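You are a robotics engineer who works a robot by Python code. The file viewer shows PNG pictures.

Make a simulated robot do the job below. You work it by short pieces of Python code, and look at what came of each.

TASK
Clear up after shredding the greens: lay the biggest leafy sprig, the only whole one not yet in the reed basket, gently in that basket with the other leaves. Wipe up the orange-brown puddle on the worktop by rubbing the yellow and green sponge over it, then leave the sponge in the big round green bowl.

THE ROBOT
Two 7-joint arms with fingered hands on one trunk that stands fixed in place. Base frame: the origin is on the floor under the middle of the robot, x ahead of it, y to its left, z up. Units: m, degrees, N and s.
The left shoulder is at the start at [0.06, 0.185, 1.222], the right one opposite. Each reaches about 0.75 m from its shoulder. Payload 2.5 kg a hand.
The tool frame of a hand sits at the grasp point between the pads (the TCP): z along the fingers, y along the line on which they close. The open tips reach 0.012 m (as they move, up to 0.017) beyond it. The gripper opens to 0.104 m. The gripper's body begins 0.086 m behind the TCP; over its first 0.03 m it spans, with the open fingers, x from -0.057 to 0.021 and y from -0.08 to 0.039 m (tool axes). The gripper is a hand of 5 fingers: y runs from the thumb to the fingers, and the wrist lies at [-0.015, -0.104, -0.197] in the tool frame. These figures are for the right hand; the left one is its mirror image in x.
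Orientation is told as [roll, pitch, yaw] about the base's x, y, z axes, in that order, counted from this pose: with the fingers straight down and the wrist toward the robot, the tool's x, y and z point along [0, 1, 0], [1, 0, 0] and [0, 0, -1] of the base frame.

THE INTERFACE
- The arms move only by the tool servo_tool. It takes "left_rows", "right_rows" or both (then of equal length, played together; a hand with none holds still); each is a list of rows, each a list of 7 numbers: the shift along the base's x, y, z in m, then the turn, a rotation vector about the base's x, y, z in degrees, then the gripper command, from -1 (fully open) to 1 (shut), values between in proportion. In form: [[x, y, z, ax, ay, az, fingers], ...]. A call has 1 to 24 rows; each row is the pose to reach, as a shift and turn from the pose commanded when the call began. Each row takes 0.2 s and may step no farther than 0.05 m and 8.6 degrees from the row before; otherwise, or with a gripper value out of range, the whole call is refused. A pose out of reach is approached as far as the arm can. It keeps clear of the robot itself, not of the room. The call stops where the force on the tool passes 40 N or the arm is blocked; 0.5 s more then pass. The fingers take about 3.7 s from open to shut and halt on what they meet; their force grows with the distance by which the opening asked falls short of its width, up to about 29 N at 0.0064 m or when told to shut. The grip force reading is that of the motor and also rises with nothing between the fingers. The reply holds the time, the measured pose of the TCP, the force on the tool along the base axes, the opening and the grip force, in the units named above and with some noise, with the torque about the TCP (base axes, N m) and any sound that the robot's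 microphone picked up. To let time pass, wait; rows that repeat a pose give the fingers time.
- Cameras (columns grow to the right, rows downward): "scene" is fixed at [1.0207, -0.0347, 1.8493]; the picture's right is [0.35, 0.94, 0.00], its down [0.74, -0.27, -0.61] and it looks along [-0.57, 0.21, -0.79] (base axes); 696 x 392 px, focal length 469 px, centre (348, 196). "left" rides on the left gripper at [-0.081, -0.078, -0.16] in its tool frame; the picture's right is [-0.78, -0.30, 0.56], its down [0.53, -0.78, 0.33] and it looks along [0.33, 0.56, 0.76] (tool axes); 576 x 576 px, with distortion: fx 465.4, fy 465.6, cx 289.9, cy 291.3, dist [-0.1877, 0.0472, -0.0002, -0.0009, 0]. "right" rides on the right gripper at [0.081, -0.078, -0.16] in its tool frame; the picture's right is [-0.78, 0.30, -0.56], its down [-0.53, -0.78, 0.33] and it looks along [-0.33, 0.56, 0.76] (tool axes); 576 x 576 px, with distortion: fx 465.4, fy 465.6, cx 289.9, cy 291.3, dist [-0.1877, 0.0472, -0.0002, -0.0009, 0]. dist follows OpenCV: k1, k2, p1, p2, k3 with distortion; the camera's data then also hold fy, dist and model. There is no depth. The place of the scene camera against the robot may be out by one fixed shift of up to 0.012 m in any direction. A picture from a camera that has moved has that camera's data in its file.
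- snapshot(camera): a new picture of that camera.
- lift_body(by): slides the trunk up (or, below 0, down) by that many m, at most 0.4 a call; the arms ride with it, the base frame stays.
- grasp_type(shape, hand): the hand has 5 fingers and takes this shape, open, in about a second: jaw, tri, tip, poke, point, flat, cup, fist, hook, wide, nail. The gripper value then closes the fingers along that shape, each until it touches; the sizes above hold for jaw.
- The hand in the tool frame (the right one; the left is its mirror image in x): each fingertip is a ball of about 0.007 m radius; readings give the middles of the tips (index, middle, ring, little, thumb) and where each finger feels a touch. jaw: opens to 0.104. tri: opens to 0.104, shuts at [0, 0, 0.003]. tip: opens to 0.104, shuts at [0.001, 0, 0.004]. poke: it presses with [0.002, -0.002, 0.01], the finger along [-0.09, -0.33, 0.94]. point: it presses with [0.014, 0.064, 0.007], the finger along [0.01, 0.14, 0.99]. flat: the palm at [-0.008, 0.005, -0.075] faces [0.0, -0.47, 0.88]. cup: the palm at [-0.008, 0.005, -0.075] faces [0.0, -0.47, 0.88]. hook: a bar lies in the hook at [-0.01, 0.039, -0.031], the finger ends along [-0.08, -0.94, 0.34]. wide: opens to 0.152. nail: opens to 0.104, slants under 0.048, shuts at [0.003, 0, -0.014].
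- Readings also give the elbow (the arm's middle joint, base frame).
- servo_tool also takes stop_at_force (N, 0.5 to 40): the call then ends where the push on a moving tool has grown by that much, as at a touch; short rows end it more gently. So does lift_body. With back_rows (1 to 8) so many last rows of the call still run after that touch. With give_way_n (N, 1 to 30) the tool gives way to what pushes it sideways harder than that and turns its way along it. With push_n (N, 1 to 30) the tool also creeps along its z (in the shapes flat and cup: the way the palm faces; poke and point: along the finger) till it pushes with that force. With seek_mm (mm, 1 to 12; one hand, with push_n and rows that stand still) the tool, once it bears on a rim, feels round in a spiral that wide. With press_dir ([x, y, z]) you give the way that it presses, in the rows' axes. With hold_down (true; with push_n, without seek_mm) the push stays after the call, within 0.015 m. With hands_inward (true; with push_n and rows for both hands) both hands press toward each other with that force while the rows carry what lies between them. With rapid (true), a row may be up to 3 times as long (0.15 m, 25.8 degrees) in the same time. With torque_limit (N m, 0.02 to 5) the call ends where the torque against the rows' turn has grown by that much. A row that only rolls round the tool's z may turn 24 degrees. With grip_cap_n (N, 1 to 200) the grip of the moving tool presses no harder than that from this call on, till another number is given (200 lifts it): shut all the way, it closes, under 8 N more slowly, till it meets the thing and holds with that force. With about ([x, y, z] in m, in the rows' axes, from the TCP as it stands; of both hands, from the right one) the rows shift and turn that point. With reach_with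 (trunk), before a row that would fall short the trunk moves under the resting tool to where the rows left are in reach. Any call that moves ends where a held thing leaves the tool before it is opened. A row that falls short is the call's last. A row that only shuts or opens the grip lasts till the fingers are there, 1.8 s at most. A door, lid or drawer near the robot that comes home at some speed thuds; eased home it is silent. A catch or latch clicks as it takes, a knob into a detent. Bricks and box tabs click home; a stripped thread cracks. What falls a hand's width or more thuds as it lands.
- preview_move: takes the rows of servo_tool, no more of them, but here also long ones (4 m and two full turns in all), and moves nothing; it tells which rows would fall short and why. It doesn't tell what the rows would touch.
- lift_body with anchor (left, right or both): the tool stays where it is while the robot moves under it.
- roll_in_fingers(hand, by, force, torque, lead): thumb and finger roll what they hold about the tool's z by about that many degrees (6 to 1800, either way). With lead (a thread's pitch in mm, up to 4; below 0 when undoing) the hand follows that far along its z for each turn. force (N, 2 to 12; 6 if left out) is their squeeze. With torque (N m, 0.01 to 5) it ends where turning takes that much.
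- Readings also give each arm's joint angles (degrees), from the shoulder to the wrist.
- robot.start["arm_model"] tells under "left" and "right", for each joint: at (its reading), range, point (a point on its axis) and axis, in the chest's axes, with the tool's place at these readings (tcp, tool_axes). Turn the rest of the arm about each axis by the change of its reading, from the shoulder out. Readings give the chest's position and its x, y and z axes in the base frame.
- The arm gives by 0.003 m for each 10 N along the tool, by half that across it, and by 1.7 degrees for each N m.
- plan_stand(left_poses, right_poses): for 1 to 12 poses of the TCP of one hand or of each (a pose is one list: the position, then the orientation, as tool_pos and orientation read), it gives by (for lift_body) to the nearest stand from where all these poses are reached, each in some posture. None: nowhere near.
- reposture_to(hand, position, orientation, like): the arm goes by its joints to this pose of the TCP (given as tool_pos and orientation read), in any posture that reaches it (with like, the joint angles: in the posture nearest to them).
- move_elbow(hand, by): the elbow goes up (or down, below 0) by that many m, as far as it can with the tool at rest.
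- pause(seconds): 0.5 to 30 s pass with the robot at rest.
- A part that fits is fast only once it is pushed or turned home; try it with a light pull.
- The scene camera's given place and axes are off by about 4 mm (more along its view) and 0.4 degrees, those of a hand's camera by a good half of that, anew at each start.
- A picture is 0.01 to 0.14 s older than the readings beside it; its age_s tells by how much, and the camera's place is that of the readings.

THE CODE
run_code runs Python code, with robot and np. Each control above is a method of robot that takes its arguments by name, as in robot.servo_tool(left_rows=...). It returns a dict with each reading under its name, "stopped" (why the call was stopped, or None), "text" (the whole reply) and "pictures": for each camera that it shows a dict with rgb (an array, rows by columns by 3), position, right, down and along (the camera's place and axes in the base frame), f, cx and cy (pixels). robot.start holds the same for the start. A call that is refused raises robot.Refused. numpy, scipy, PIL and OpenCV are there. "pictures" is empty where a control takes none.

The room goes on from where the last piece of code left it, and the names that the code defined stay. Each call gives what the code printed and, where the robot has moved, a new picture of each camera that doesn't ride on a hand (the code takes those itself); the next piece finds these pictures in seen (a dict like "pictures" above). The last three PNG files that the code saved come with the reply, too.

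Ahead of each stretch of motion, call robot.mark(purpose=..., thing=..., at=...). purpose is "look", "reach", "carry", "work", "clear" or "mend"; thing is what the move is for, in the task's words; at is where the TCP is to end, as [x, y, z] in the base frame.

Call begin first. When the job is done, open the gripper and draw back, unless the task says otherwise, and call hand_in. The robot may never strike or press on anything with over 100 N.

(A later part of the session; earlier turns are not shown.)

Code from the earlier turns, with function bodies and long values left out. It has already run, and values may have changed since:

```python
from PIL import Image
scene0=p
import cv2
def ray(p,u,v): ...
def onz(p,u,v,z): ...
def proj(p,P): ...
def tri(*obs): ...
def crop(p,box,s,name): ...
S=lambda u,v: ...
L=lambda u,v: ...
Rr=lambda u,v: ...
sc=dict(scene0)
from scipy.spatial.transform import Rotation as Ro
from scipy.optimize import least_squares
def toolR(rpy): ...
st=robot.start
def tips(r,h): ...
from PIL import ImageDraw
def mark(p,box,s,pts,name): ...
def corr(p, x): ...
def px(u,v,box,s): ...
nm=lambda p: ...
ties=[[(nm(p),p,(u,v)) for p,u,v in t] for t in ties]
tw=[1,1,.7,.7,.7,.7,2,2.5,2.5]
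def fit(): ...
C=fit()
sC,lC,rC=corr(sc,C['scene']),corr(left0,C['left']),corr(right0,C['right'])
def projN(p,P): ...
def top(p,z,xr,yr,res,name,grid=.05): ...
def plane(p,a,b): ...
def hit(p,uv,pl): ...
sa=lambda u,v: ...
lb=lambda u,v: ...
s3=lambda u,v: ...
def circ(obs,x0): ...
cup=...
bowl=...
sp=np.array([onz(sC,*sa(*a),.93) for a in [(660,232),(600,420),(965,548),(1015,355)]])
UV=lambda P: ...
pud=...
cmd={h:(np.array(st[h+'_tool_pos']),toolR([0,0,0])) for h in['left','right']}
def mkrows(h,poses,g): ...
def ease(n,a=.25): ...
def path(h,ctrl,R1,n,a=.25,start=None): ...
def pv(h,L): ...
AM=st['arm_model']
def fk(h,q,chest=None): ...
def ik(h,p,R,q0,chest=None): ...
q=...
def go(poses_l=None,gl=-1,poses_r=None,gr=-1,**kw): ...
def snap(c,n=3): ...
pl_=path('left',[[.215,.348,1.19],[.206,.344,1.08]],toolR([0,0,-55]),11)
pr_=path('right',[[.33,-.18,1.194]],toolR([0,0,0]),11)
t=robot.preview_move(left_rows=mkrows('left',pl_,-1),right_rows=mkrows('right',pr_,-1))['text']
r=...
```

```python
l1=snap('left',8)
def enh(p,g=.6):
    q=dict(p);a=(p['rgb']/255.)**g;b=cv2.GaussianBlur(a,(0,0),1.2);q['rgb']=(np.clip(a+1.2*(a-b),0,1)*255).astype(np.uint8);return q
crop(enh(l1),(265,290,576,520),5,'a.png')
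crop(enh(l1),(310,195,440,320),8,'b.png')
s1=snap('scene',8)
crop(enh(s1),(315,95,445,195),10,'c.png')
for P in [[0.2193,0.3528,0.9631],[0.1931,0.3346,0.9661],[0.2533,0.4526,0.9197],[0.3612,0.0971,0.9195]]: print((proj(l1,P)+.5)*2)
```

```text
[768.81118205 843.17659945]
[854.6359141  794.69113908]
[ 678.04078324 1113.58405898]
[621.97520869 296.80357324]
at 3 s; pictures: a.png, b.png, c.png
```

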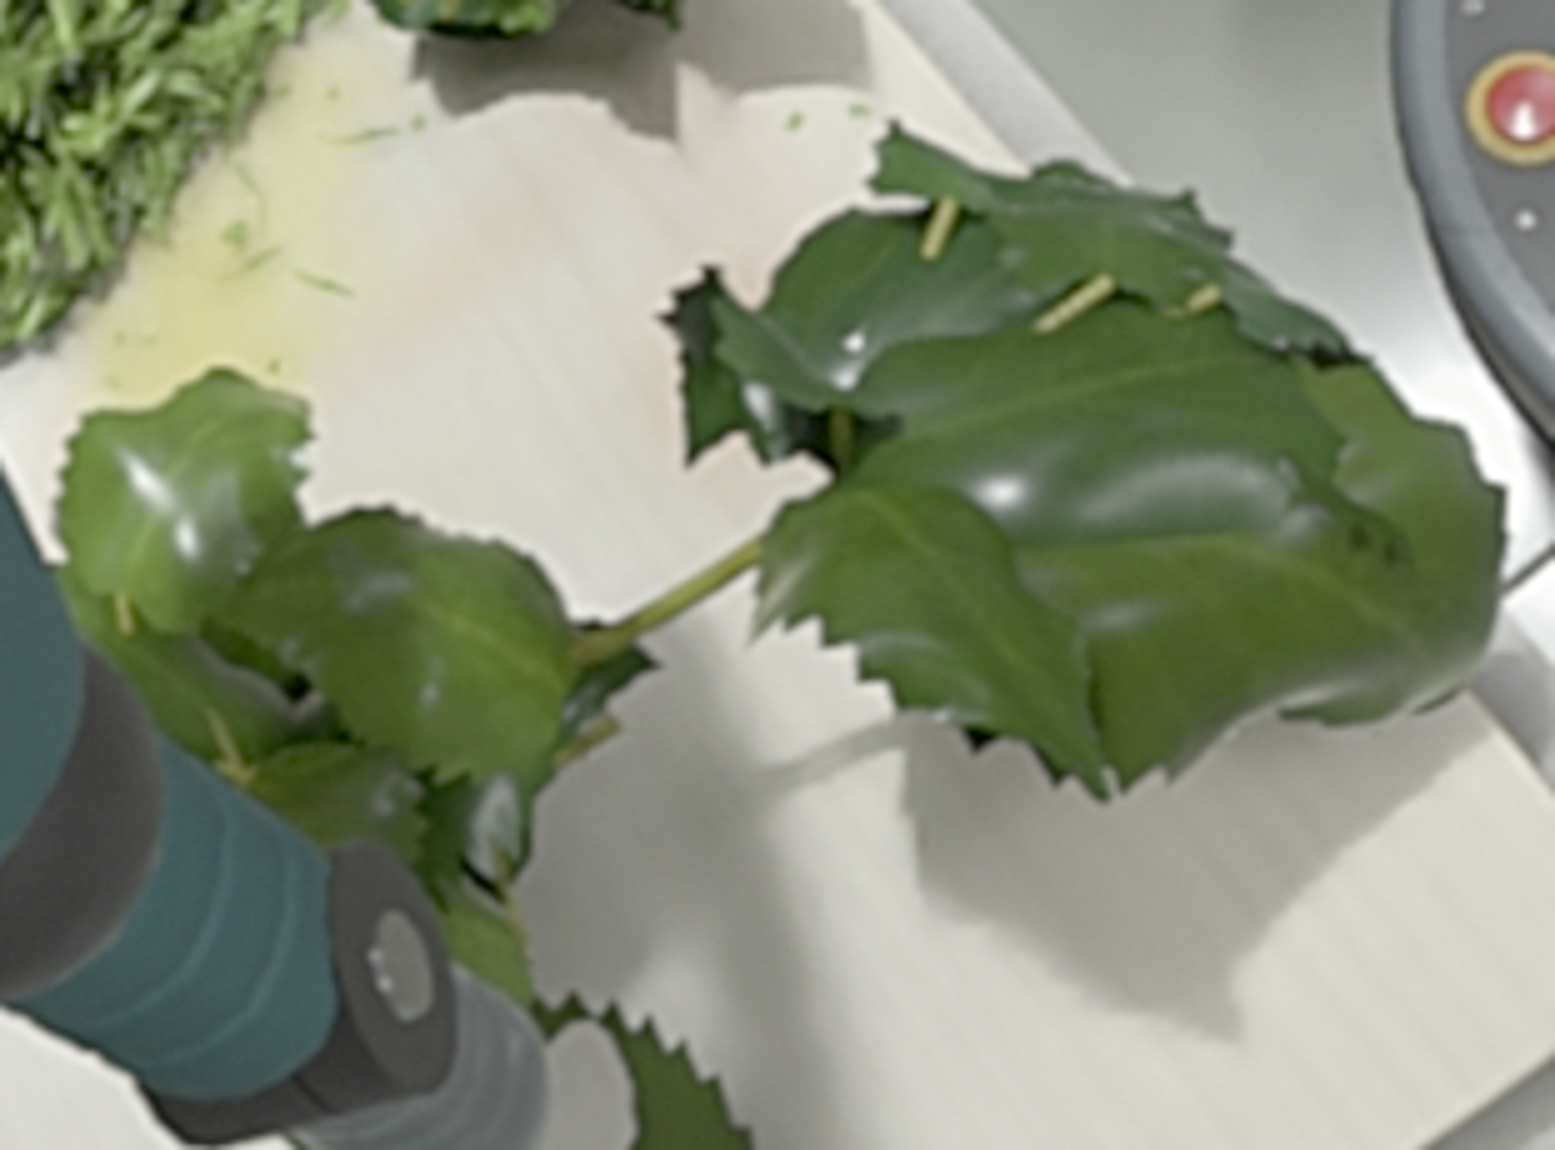

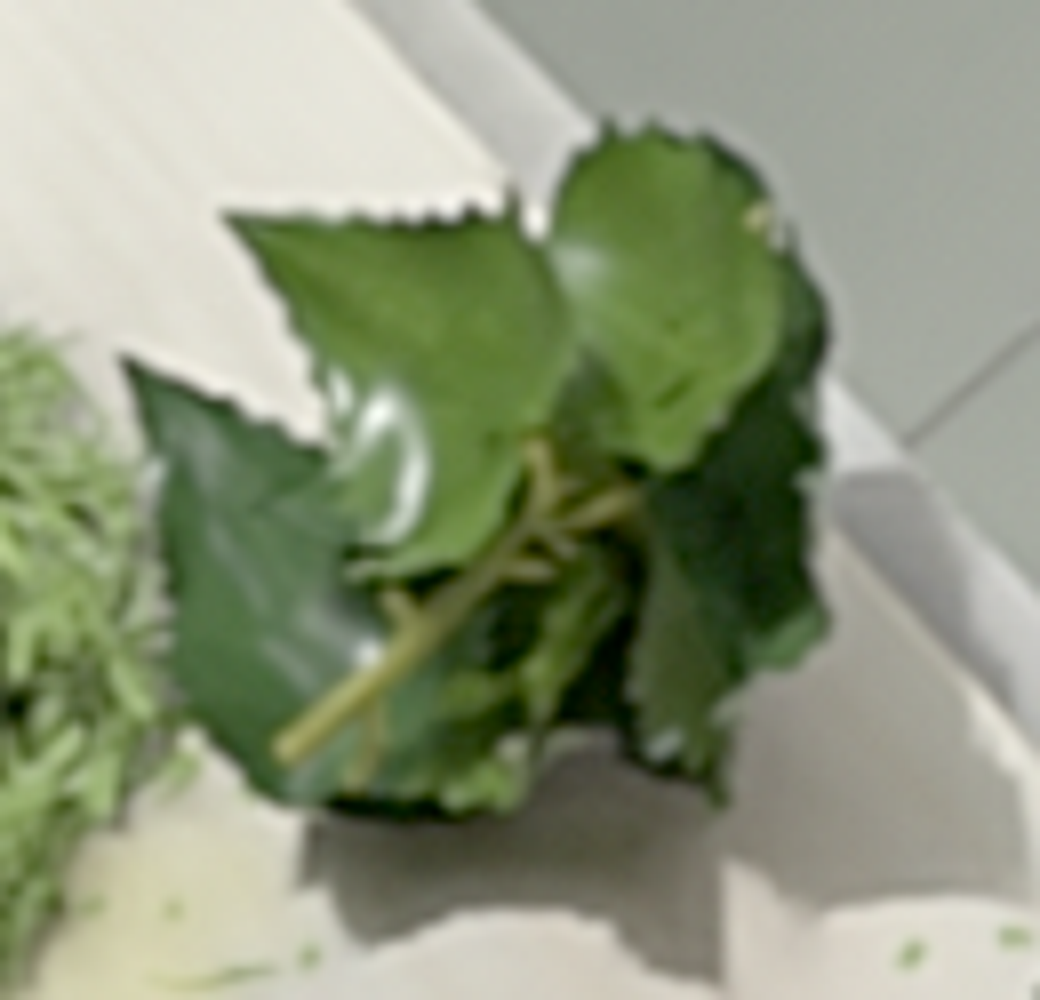

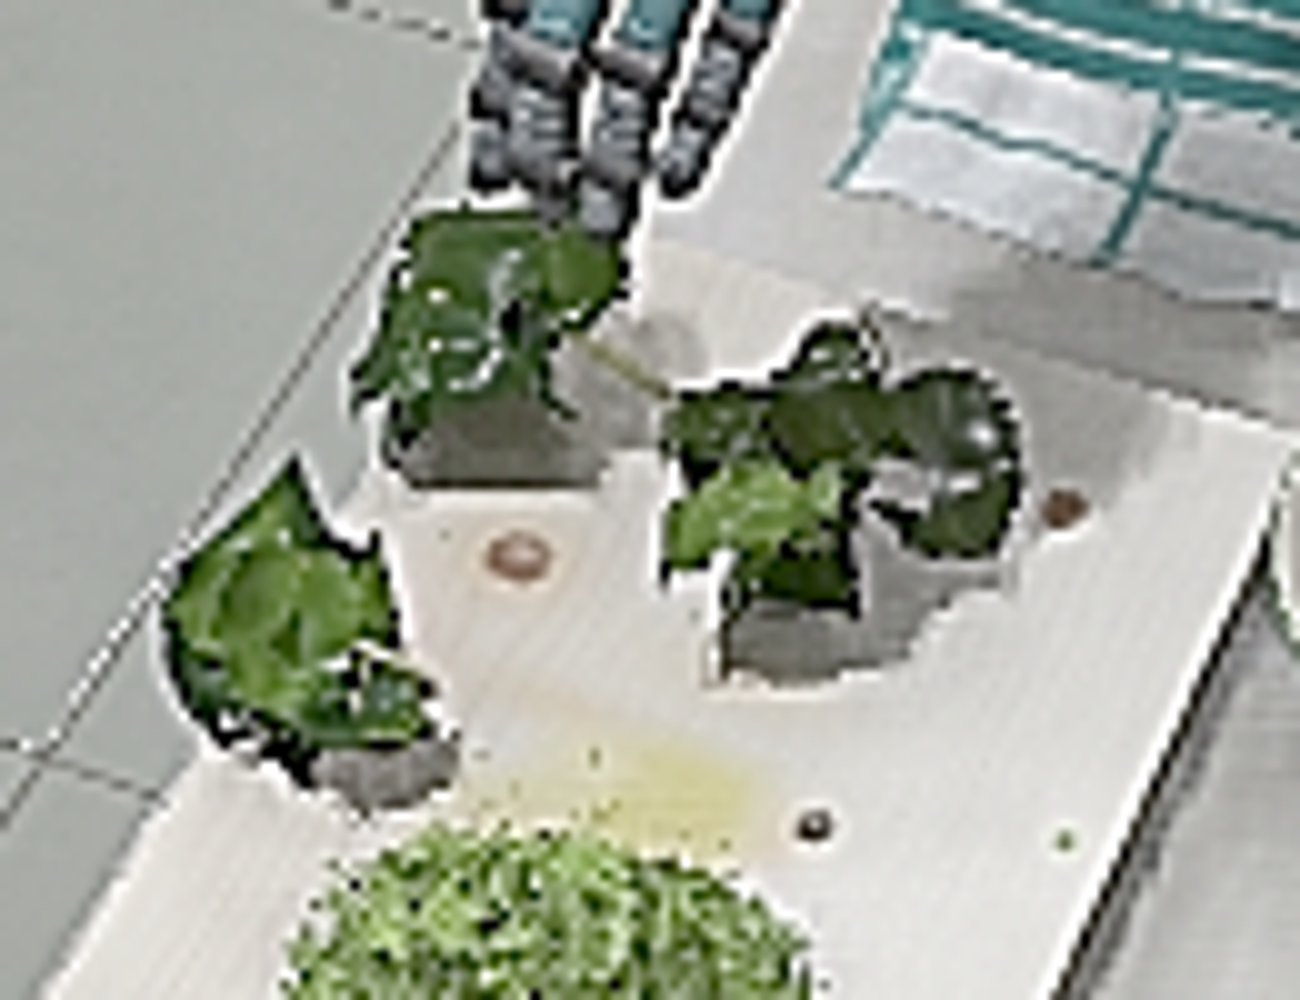

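```python
def gmask(p):
    a=p['rgb'].astype(float);r_,g_,b_=a[...,0],a[...,1],a[...,2]
    m=((g_-b_>0.22*g_+2)&(g_>=r_-3))|(a.max(-1)<35)
    from scipy import ndimage as ni
    m=ni.binary_closing(np.pad(m,3,mode='edge'),iterations=1)[3:-3,3:-3];return ni.binary_fill_holes(m)
xs=np.arange(.08,.33,.002);ys=np.arange(.18,.48,.002);zs=np.arange(.921,1.03,.002)
G=np.stack(np.meshgrid(xs,ys,zs,indexing='ij'),-1)
ok=np.ones(G.shape[:3],bool)
thumb=np.zeros((576,576),np.uint8);cv2.fillPoly(thumb,[np.array([(0,270),(150,313),(215,330),(265,380),(295,440),(345,458),(376,500),(374,530),(347,534),(295,518),(135,435),(0,576)])],1)
for p in[sC,lC,l1]:
    m=gmask(p)
    if 'dist' in p: m|=thumb>0
    u,v=projN(p,G);u=np.round(u).astype(int);v=np.round(v).astype(int)
    ins=(u>=0)&(u<m.shape[1])&(v>=0)&(v<m.shape[0])
    ok&=np.where(ins,m[v.clip(0,m.shape[0]-1),u.clip(0,m.shape[1]-1)],True)
H=np.where(ok,G[...,2],.92).max(-1)
im=cv2.applyColorMap(((H-.92)/.11*255).astype(np.uint8)[::-1,::-1],cv2.COLORMAP_TURBO)[...,::-1]
im=Image.fromarray(im).resize((len(ys)*7,len(xs)*7),0);d=ImageDraw.Draw(im)
for x in np.arange(.1,.33,.02): r_=(xs[-1]-x)/.002*7+3;d.line([0,r_,im.width,r_],fill='gray');d.text((2,r_),'x%.2f'%x)
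for y in np.arange(.2,.48,.02): c=(ys[-1]-y)/.002*7+3;d.line([c,0,c,im.height],fill='gray');d.text((c,2),'y%.2f'%y)
im.save('a.png')
la=lambda u,v:px(u,v,(265,290),5); l0=lambda u,v:px(u,v,(400,370),6); s0=lambda u,v:px(u,v,(315,95),10); lc=lambda u,v:px(u,v,(310,195),8)
print('stem end',tri((l1,*la(575,657)),(lC,*l0(715,612))))
print('A tip',tri((sC,*s0(607,160)),(lC,*l0(905,1162)),(l1,*la(1108,800))))
print('A tip2',tri((sC,*s0(577,420)),(lC,*l0(920,585)),(l1,*la(690,465))))
print('A tip3',tri((sC,*s0(353,412)),(l1,*la(893,122))),tri((sC,*s0(353,378)),(l1,*la(893,122))))
print('A petiole',tri((sC,*s0(437,294)),(l1,*la(1075,303))))
print('A tip4',tri((sC,*s0(400,450)),(l1,*la(712,268))))
print('A leaf edge',tri((lC,*l0(825,822)),(l1,*la(752,640))))
print('B node',tri((lC,*l0(428,408)),(l1,*la(238,772))),tri((lC,*l0(465,272)),(l1,*la(125,618))),tri((lC,*l0(485,670)),(l1,*la(612,727))))
print('C stem',tri((sC,*s0(410,665)),(l1,*lc(285,752))),'C tip',tri((sC,*s0(305,785)),(l1,*lc(122,357))),tri((sC,*s0(305,785)),(l1,*lc(222,213))))
top(enh(l1),.965,(.08,.33),(.18,.48),.002/7,'b.png',.02)
top(enh(lC),.965,(.08,.33),(.18,.48),.002/7,'c.png',.02)
```

```text
stem end (array([0.2192, 0.3527, 0.9692]), [0.0007, 0.0007])
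A tip (array([0.1485, 0.359 , 0.9881]), [0.0013, 0.0012, 0.0016])
A tip2 (array([0.2112, 0.326 , 0.9599]), [0.0015, 0.0009, 0.0014])
A tip3 (array([0.1899, 0.2751, 0.959 ]), [0.0058, 0.0058]) (array([0.1867, 0.2771, 0.9678]), [0.0065, 0.0065])
A petiole (array([0.1637, 0.3039, 0.9699]), [0.0009, 0.0009])
A tip4 (array([0.2092, 0.2889, 0.9583]), [0.013, 0.013])
A leaf edge (array([0.1886, 0.3491, 0.993 ]), [0.0003, 0.0003])
B node (array([0.2615, 0.3752, 0.9726]), [0.0006, 0.0006]) (array([0.2732, 0.359 , 0.9883]), [0.0004, 0.0004]) (array([0.2184, 0.3719, 0.9744]), [0.013, 0.013])
C stem (array([0.2711, 0.2578, 0.951 ]), [0.0034, 0.0034]) C tip (array([0.2989, 0.2171, 0.9511]), [0.0017, 0.0017]) (array([0.2937, 0.2099, 0.9512]), [0.0071, 0.0071])
at 3 s; pictures: a.png, b.png, c.png
```

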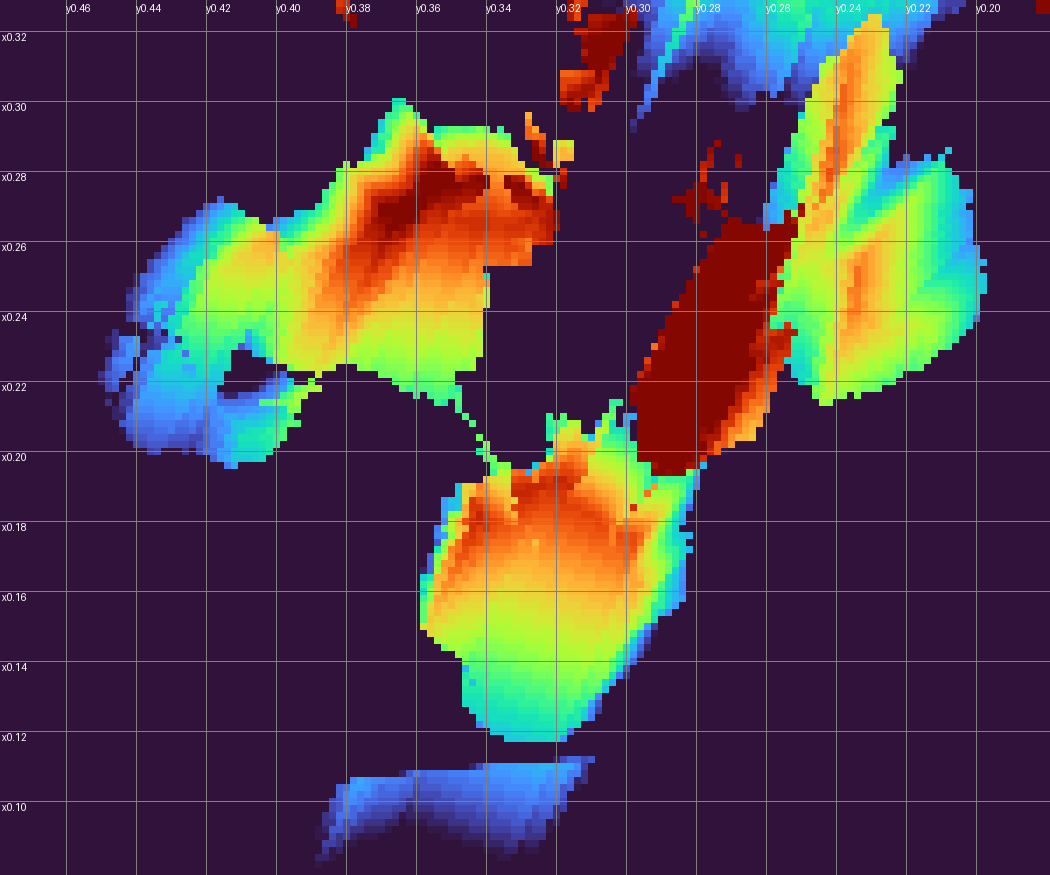

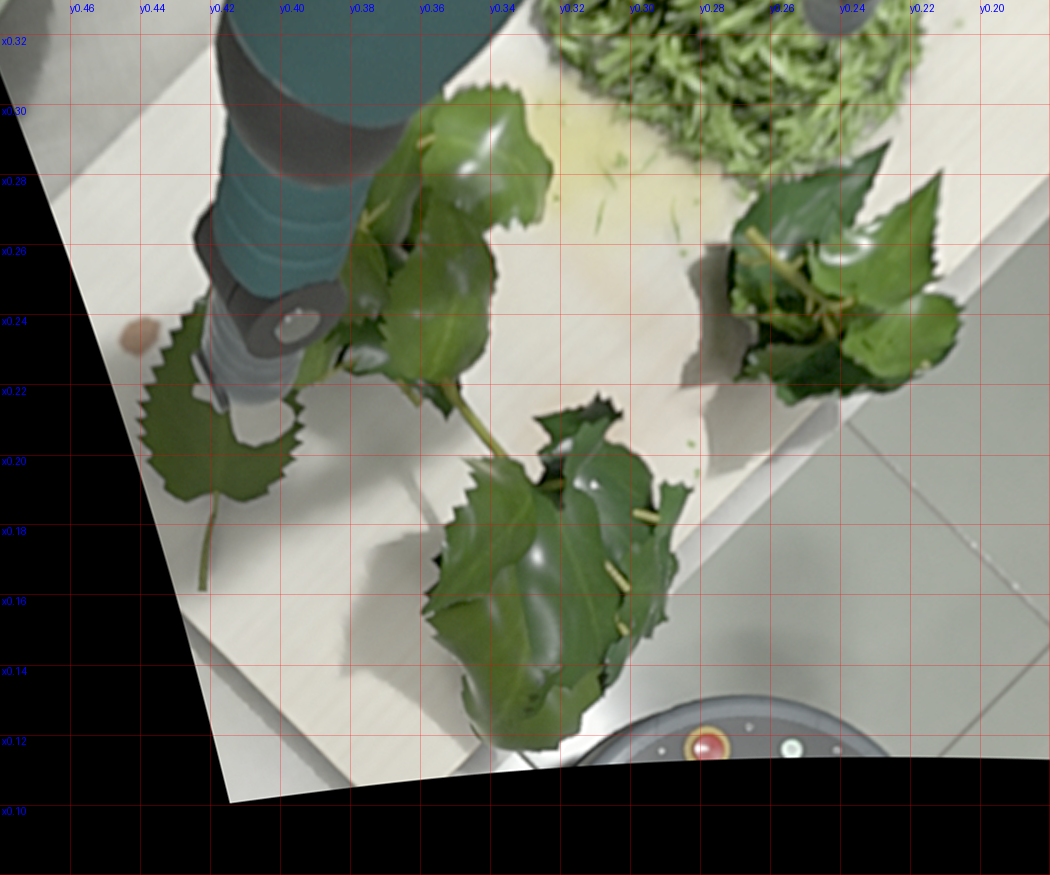

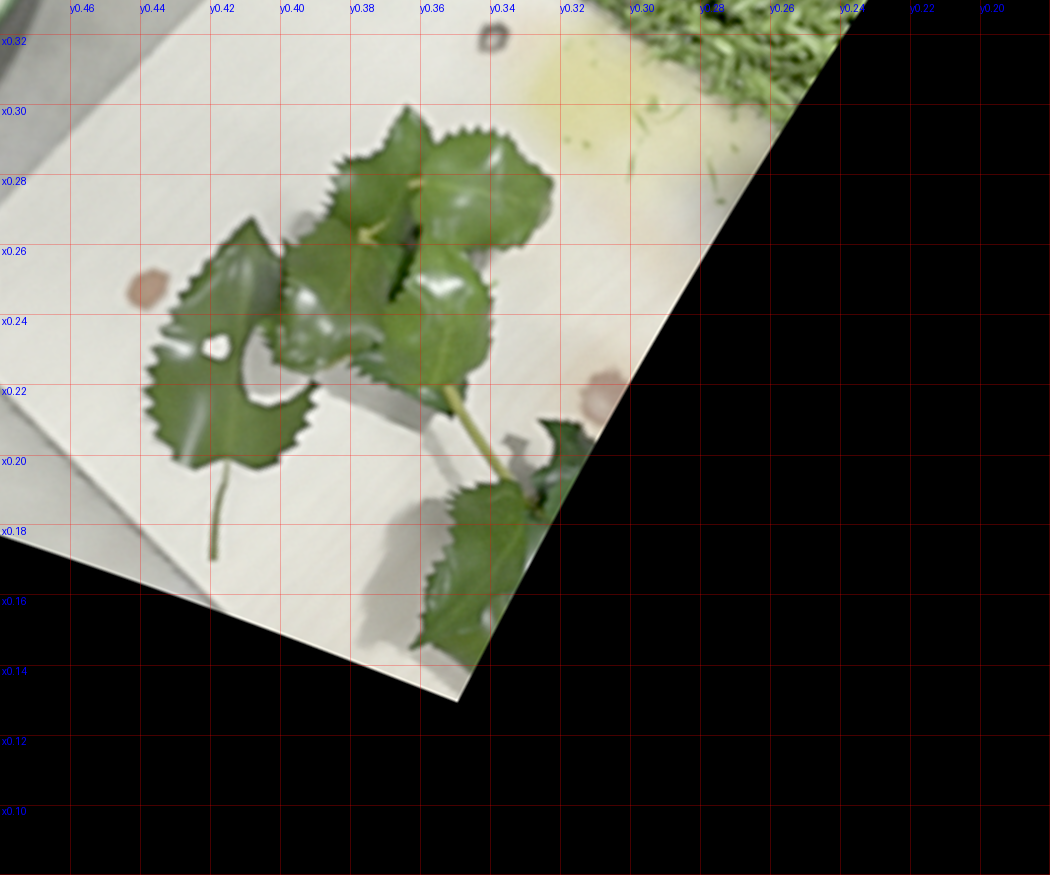

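```python
L1=lambda u,v:('left',l1['raw'],(u/2-.5,v/2-.5))
ties[1].append(L1(621,301));ties[5].append(L1(671,1110))
ties.append([('left',left0,l0(438,1137)),L1(911,1124)]);tw.append(1)
ties.append([('scene',scene0,s0(607,160)),('left',left0,l0(905,1162)),('left',l1['raw'],la(1108,800))]);tw.append(1.2)
ties.append([('left',left0,l0(428,408)),('left',l1['raw'],la(238,772))]);tw.append(1)
C=fit()
sC=corr(sc,C['scene']);lC=corr({**left0,'rgb':lC['rgb']},C['left']);rC=corr(right0,C['right']);raw=l1['raw'];l1=corr(raw,C['left']);l1['raw']=raw
pts=[onz(l1,*la(*a),z) for a in[(893,122),(712,268),(1500,560),(1195,192)] for z in(.92,.94,.96,.98,1.0)]
print(np.array(pts).round(3))
mark(enh(sC,.45),(340,100,400,155),20,pts,'a.png')
pts=[onz(sC,*s0(*a),z) for a in[(353,412),(400,450),(415,212)] for z in(.92,.94,.96,.98,1.0)]
print(np.array(pts).round(3))
mark(enh(l1),(265,250,576,520),4,pts,'b.png')
```

```text
11.649378952697482 112
[[-0.0071 -0.0013  0.0002 -0.0004 -0.0012  0.0039]
 [-0.0025  0.0071  0.003   0.002   0.0006 -0.0006]
 [ 0.0002  0.0023  0.0001  0.0008 -0.0012  0.0012]] 0.9215072209618841
[[0.521  0.2586 0.9214]
 [0.3614 0.098  0.9212]
 [0.4736 0.2388 0.9217]
 [0.3609 0.401  0.9215]
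 [0.3341 0.3424 0.9215]
 [0.2552 0.4506 0.9217]
 [0.4707 0.3526 0.898 ]
 [0.6184 0.2144 0.9716]
 [0.4158 0.0143 0.981 ]
 [0.1701 0.4292 0.9278]
 [0.1496 0.3589 0.9896]
 [0.2635 0.3748 0.9698]]
[[0.206 0.268 0.92 ]
 [0.199 0.274 0.94 ]
 [0.192 0.28  0.96 ]
 [0.186 0.286 0.98 ]
 [0.179 0.292 1.   ]
 [0.23  0.291 0.92 ]
 [0.222 0.296 0.94 ]
 [0.214 0.3   0.96 ]
 [0.206 0.305 0.98 ]
 [0.197 0.31  1.   ]
 [0.119 0.322 0.92 ]
 [0.118 0.324 0.94 ]
 [0.116 0.327 0.96 ]
 [0.115 0.33  0.98 ]
 [0.114 0.332 1.   ]
 [0.162 0.276 0.92 ]
 [0.158 0.282 0.94 ]
 [0.154 0.287 0.96 ]
 [0.15  0.293 0.98 ]
 [0.146 0.298 1.   ]]
[[0.15  0.284 0.92 ]
 [0.169 0.277 0.94 ]
 [0.188 0.27  0.96 ]
 [0.206 0.263 0.98 ]
 [0.225 0.256 1.   ]
 [0.169 0.291 0.92 ]
 [0.187 0.284 0.94 ]
 [0.205 0.277 0.96 ]
 [0.223 0.27  0.98 ]
 [0.242 0.262 1.   ]
 [0.081 0.329 0.92 ]
 [0.101 0.321 0.94 ]
 [0.121 0.313 0.96 ]
 [0.141 0.305 0.98 ]
 [0.162 0.297 1.   ]]
at 3 s; pictures: a.png, b.png
```

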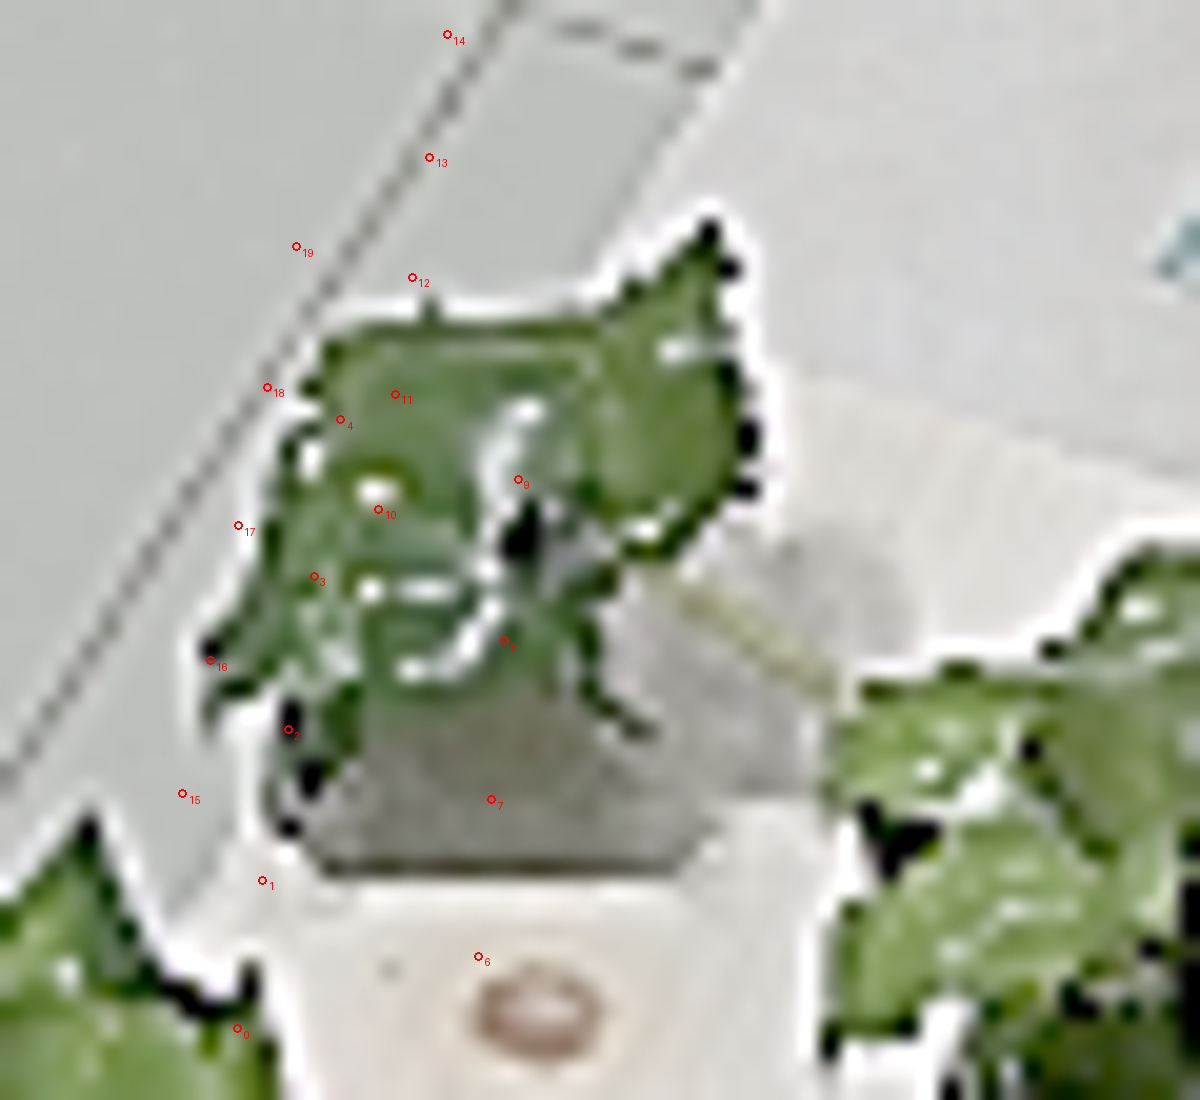

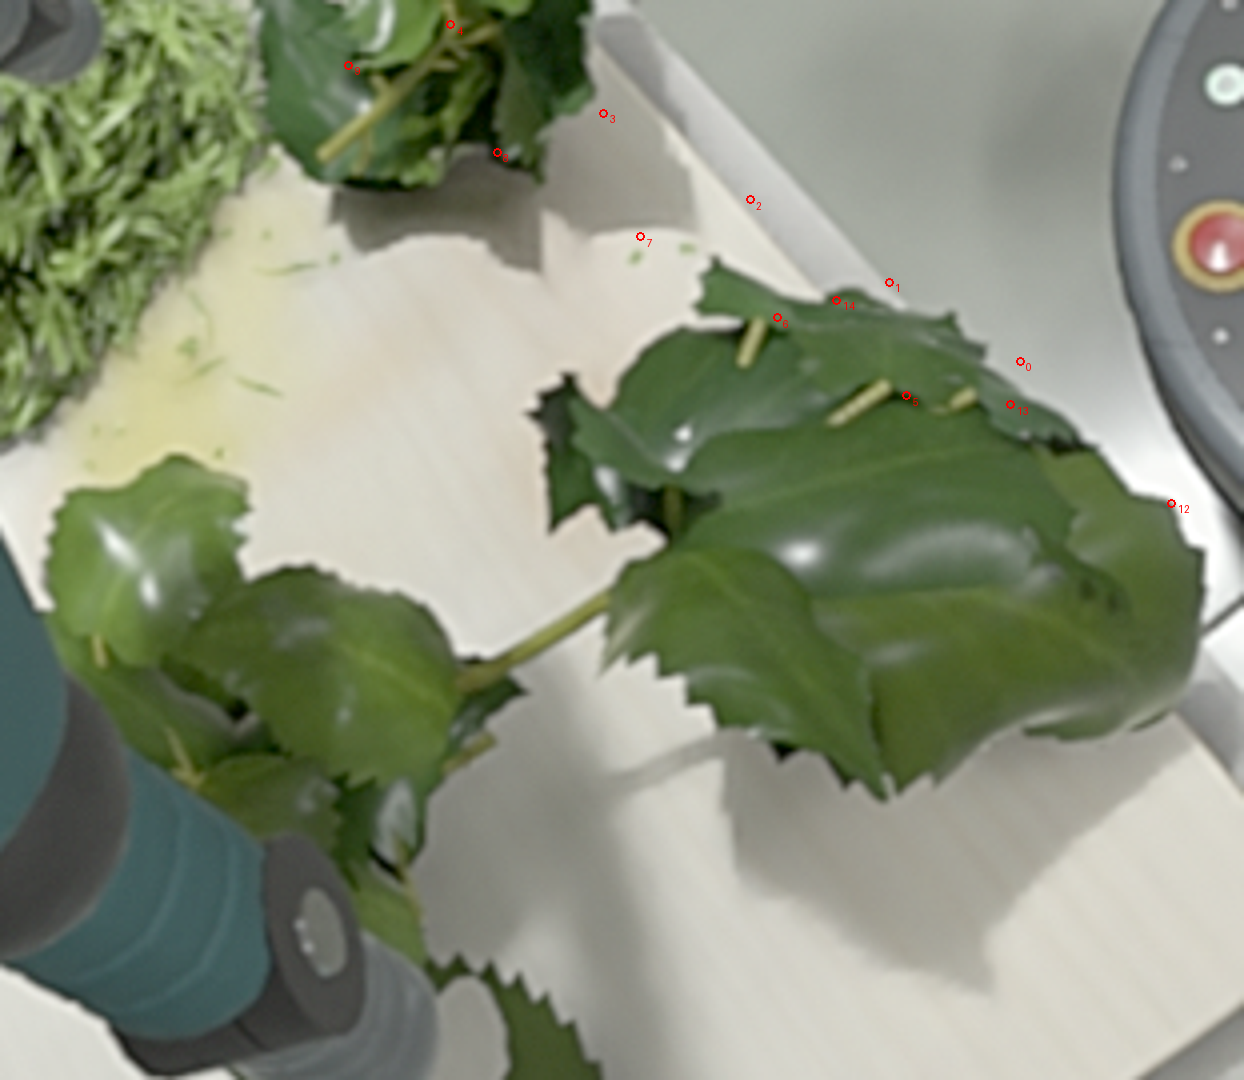

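```python
def meas(h,n=6):
    rs=[robot.snapshot(camera='scene') for i in range(n)]
    if h+'_tool_pos' not in rs[0]: return None
    P=np.array([r[h+'_tool_pos'] for r in rs]);O=np.array([r[h+'_orientation'] for r in rs]);print(P.mean(0).round(4),P.std(0).round(4),O.mean(0).round(2))
    return P.mean(0),toolR(O.mean(0))
m=meas('left')
cmd['left']=(m[0] if m else np.array(r['left_tool_pos']),cmd['left'][1])
pl_=path('left',[[.165,.317,1.06],[.162,.315,1.012]],toolR([0,0,-75]),6)
t=robot.preview_move(left_rows=mkrows('left',pl_+[([.162,.315,.943],toolR([0,0,-75]))],-1))['text'];print(t)
if 'every row' in t:
    robot.mark(purpose='reach',thing='the biggest leafy sprig',at=[.162,.315,.943])
    r=go(pl_,-1)
    l2=snap('left',5)
    T=tips(r,'left')
    mark(enh(l2),(0,0,576,576),2,list(T)+list(T-[0,0,.025])+list(T-[0,0,.06]),'a.png')
    s2=snap('scene');mark(enh(s2),(315,75,445,185),9,list(T),'b.png')
```

```text
every row is in reach
left fingertips at the last pose, as now bent (base frame): [[0.171, 0.258, 0.939], [0.188, 0.262, 0.938], [0.205, 0.265, 0.942], [0.218, 0.272, 0.961], [0.147, 0.373, 0.94]]
clock: 5.1
left_tool_pos: [0.1613, 0.3175, 1.0107]
left_orientation: [0.0, -0.1, -75.0]
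left_ft_force: [0.7, -0.1, -0.3]
left_torque: [-0.02, -0.02, 0.01]
left_gripper_width: 0.1038
left_grip_force: 0.0
left_shape: jaw
left_fingertips: [[-0.0064, 0.0576, 0.0031], [0.0109, 0.0599, 0.004], [0.0273, 0.0596, 0.0005], [0.0432, 0.0571, -0.0193], [0.0005, -0.0584, 0.0024]]
left_joint angles: [99.9, 133.0, -97.1, 131.7, 121.0, -85.4, -76.0]
left_elbow: [-0.1075, 0.3951, 1.1894]
left joints allow a turn about the tool's z of: [110.0, -30.0]
trunk travel left (down, up): [-0.777, 0.073]
chest position: [0.0018, 0.0008, 1.2213]
chest axes: [[1.0, 0.0, -0.0012], [0.0, 1.0, -0.0005], [0.0012, 0.0005, 1.0]]
at 5 s; pictures: scene, a.png, b.png
```

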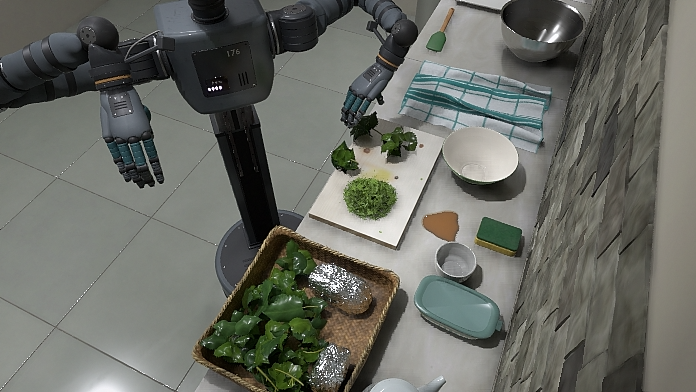

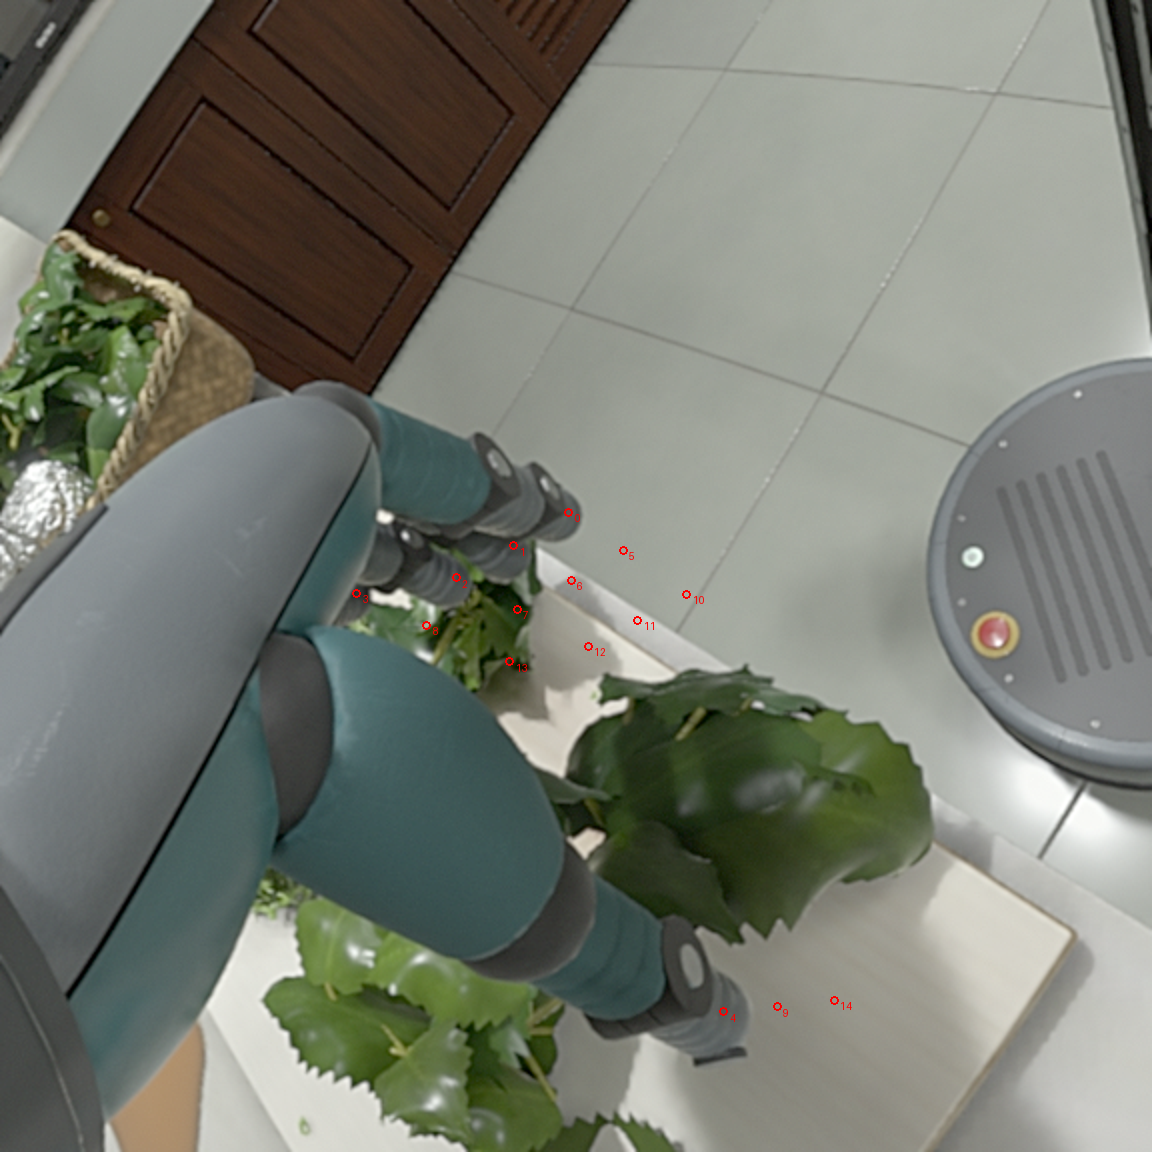

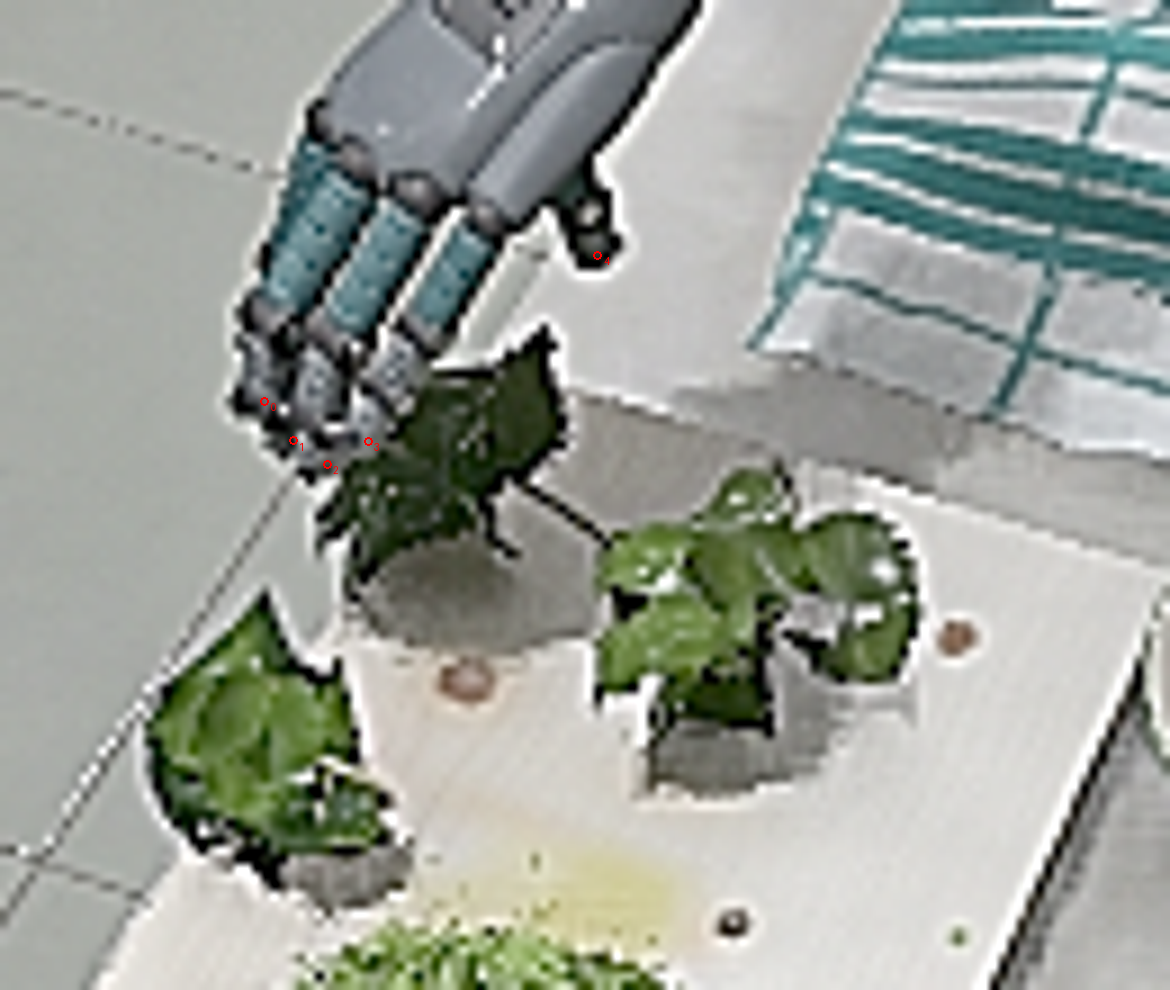

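```python
cmd['left']=(np.array([.1616,.3168,1.0108]),cmd['left'][1])
pl_=path('left',[[.161,.315,.943]],toolR([0,0,-75]),8)
r=go(pl_,-1,stop_at_force=3)
l3=snap('left',4);crop(enh(l3),(0,0,576,576),2,'a.png')
s2=snap('scene');crop(enh(s2),(315,75,445,185),9,'b.png')
```

```text
clock: 8.3
left_tool_pos: [0.1612, 0.3136, 0.943]
left_orientation: [-0.1, -0.1, -74.9]
left_ft_force: [0.1, 0.6, -0.4]
left_torque: [0.01, -0.01, -0.01]
left_gripper_width: 0.1038
left_grip_force: 0.1
left_shape: jaw
left_fingertips: [[-0.0064, 0.0576, 0.0031], [0.0109, 0.0599, 0.004], [0.0273, 0.0596, 0.0005], [0.0432, 0.0571, -0.0193], [0.0005, -0.0584, 0.0024]]
left_joint angles: [100.0, 132.2, -114.3, 129.2, 111.3, -74.3, -83.4]
left_elbow: [-0.1047, 0.3984, 1.182]
left joints allow a turn about the tool's z of: [140.0, -50.0]
trunk travel left (down, up): [-0.777, 0.073]
chest position: [0.0018, 0.0009, 1.221]
chest axes: [[1.0, 0.0, -0.0012], [0.0, 1.0, -0.0005], [0.0012, 0.0005, 1.0]]
at 8 s; pictures: scene, a.png, b.png
```

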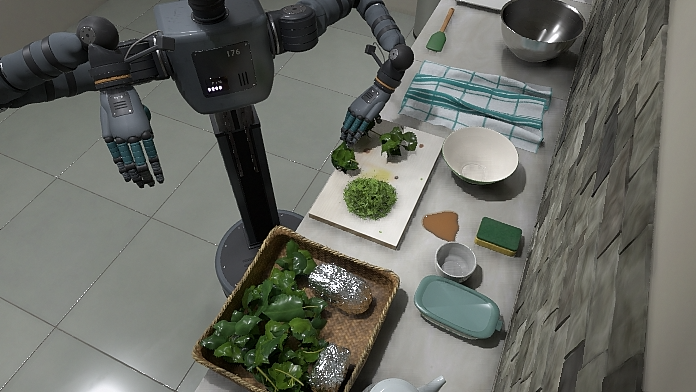

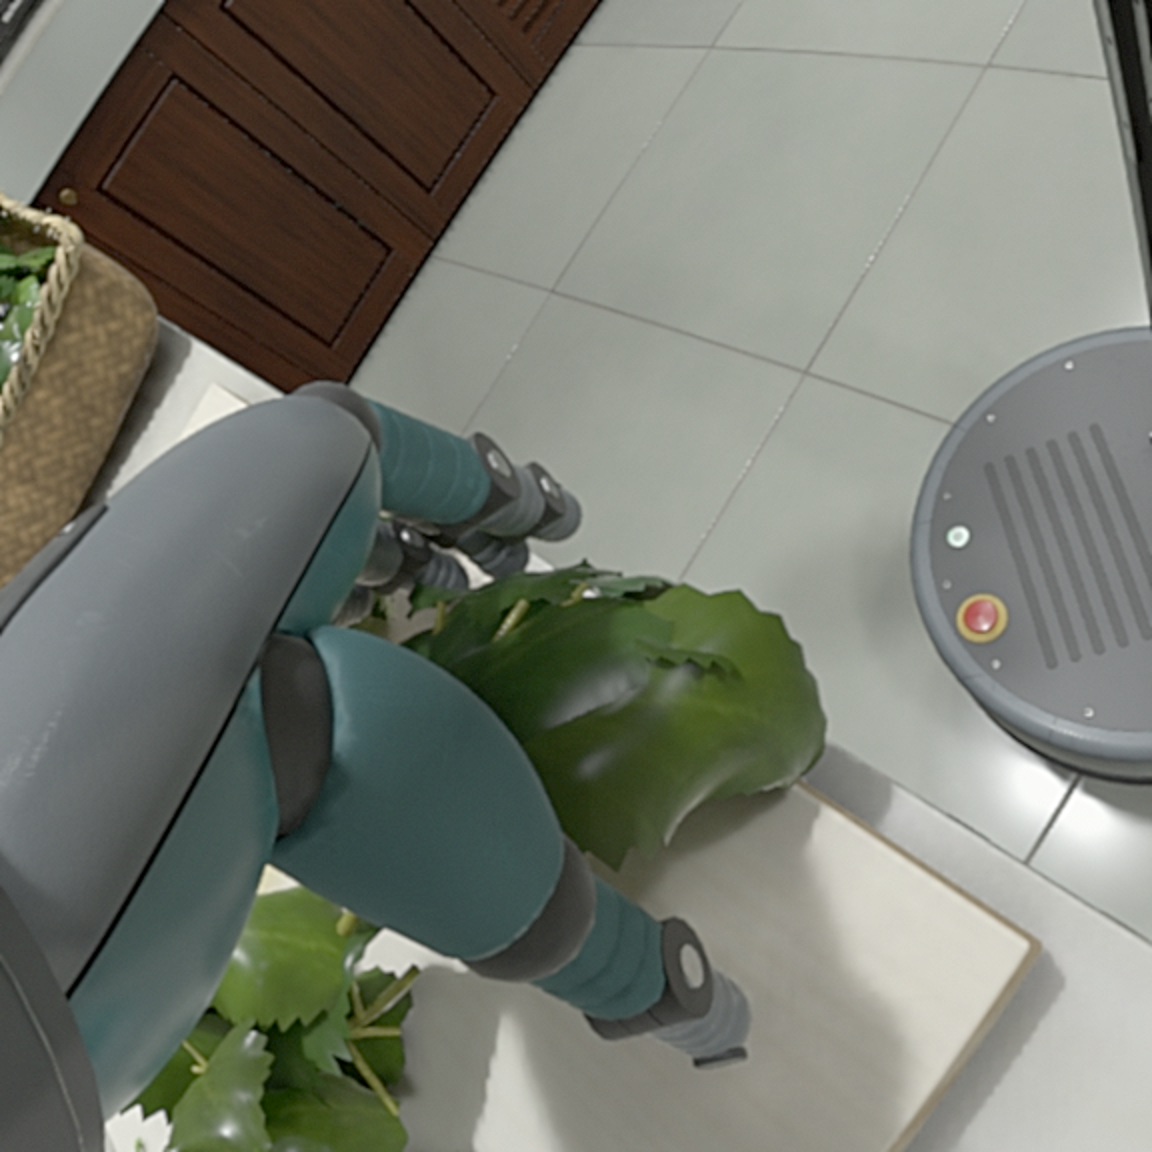

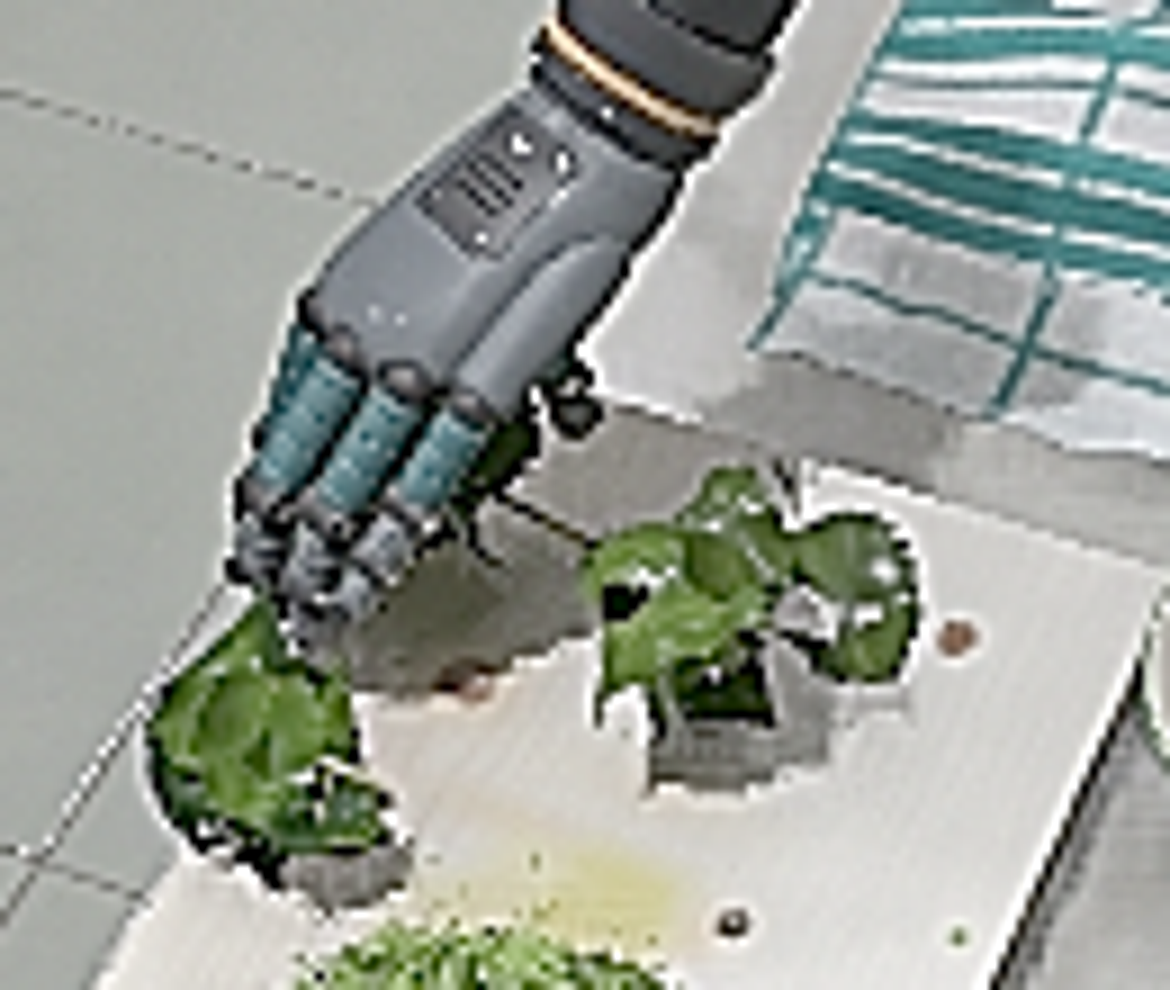

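```python
s3_=snap('scene',8);l3=snap('left',8)
def side(ps,box,s,name):
    ims=[Image.fromarray(p['rgb']).crop(box) for p in ps];w,h=ims[0].size
    o=Image.new('RGB',(w*s*len(ps),h*s))
    for i,im in enumerate(ims): o.paste(im.resize((w*s,h*s),Image.BICUBIC),(i*w*s,0))
    o.save(name)
side([enh(sC),enh(s3_)],(360,115,425,170),14,'a.png')
crop(enh(l3),(40,420,260,576),6,'b.png')
crop(enh(l2),(110,420,330,576),6,'c.png')
```

```text
at 8 s; pictures: a.png, b.png, c.png
```

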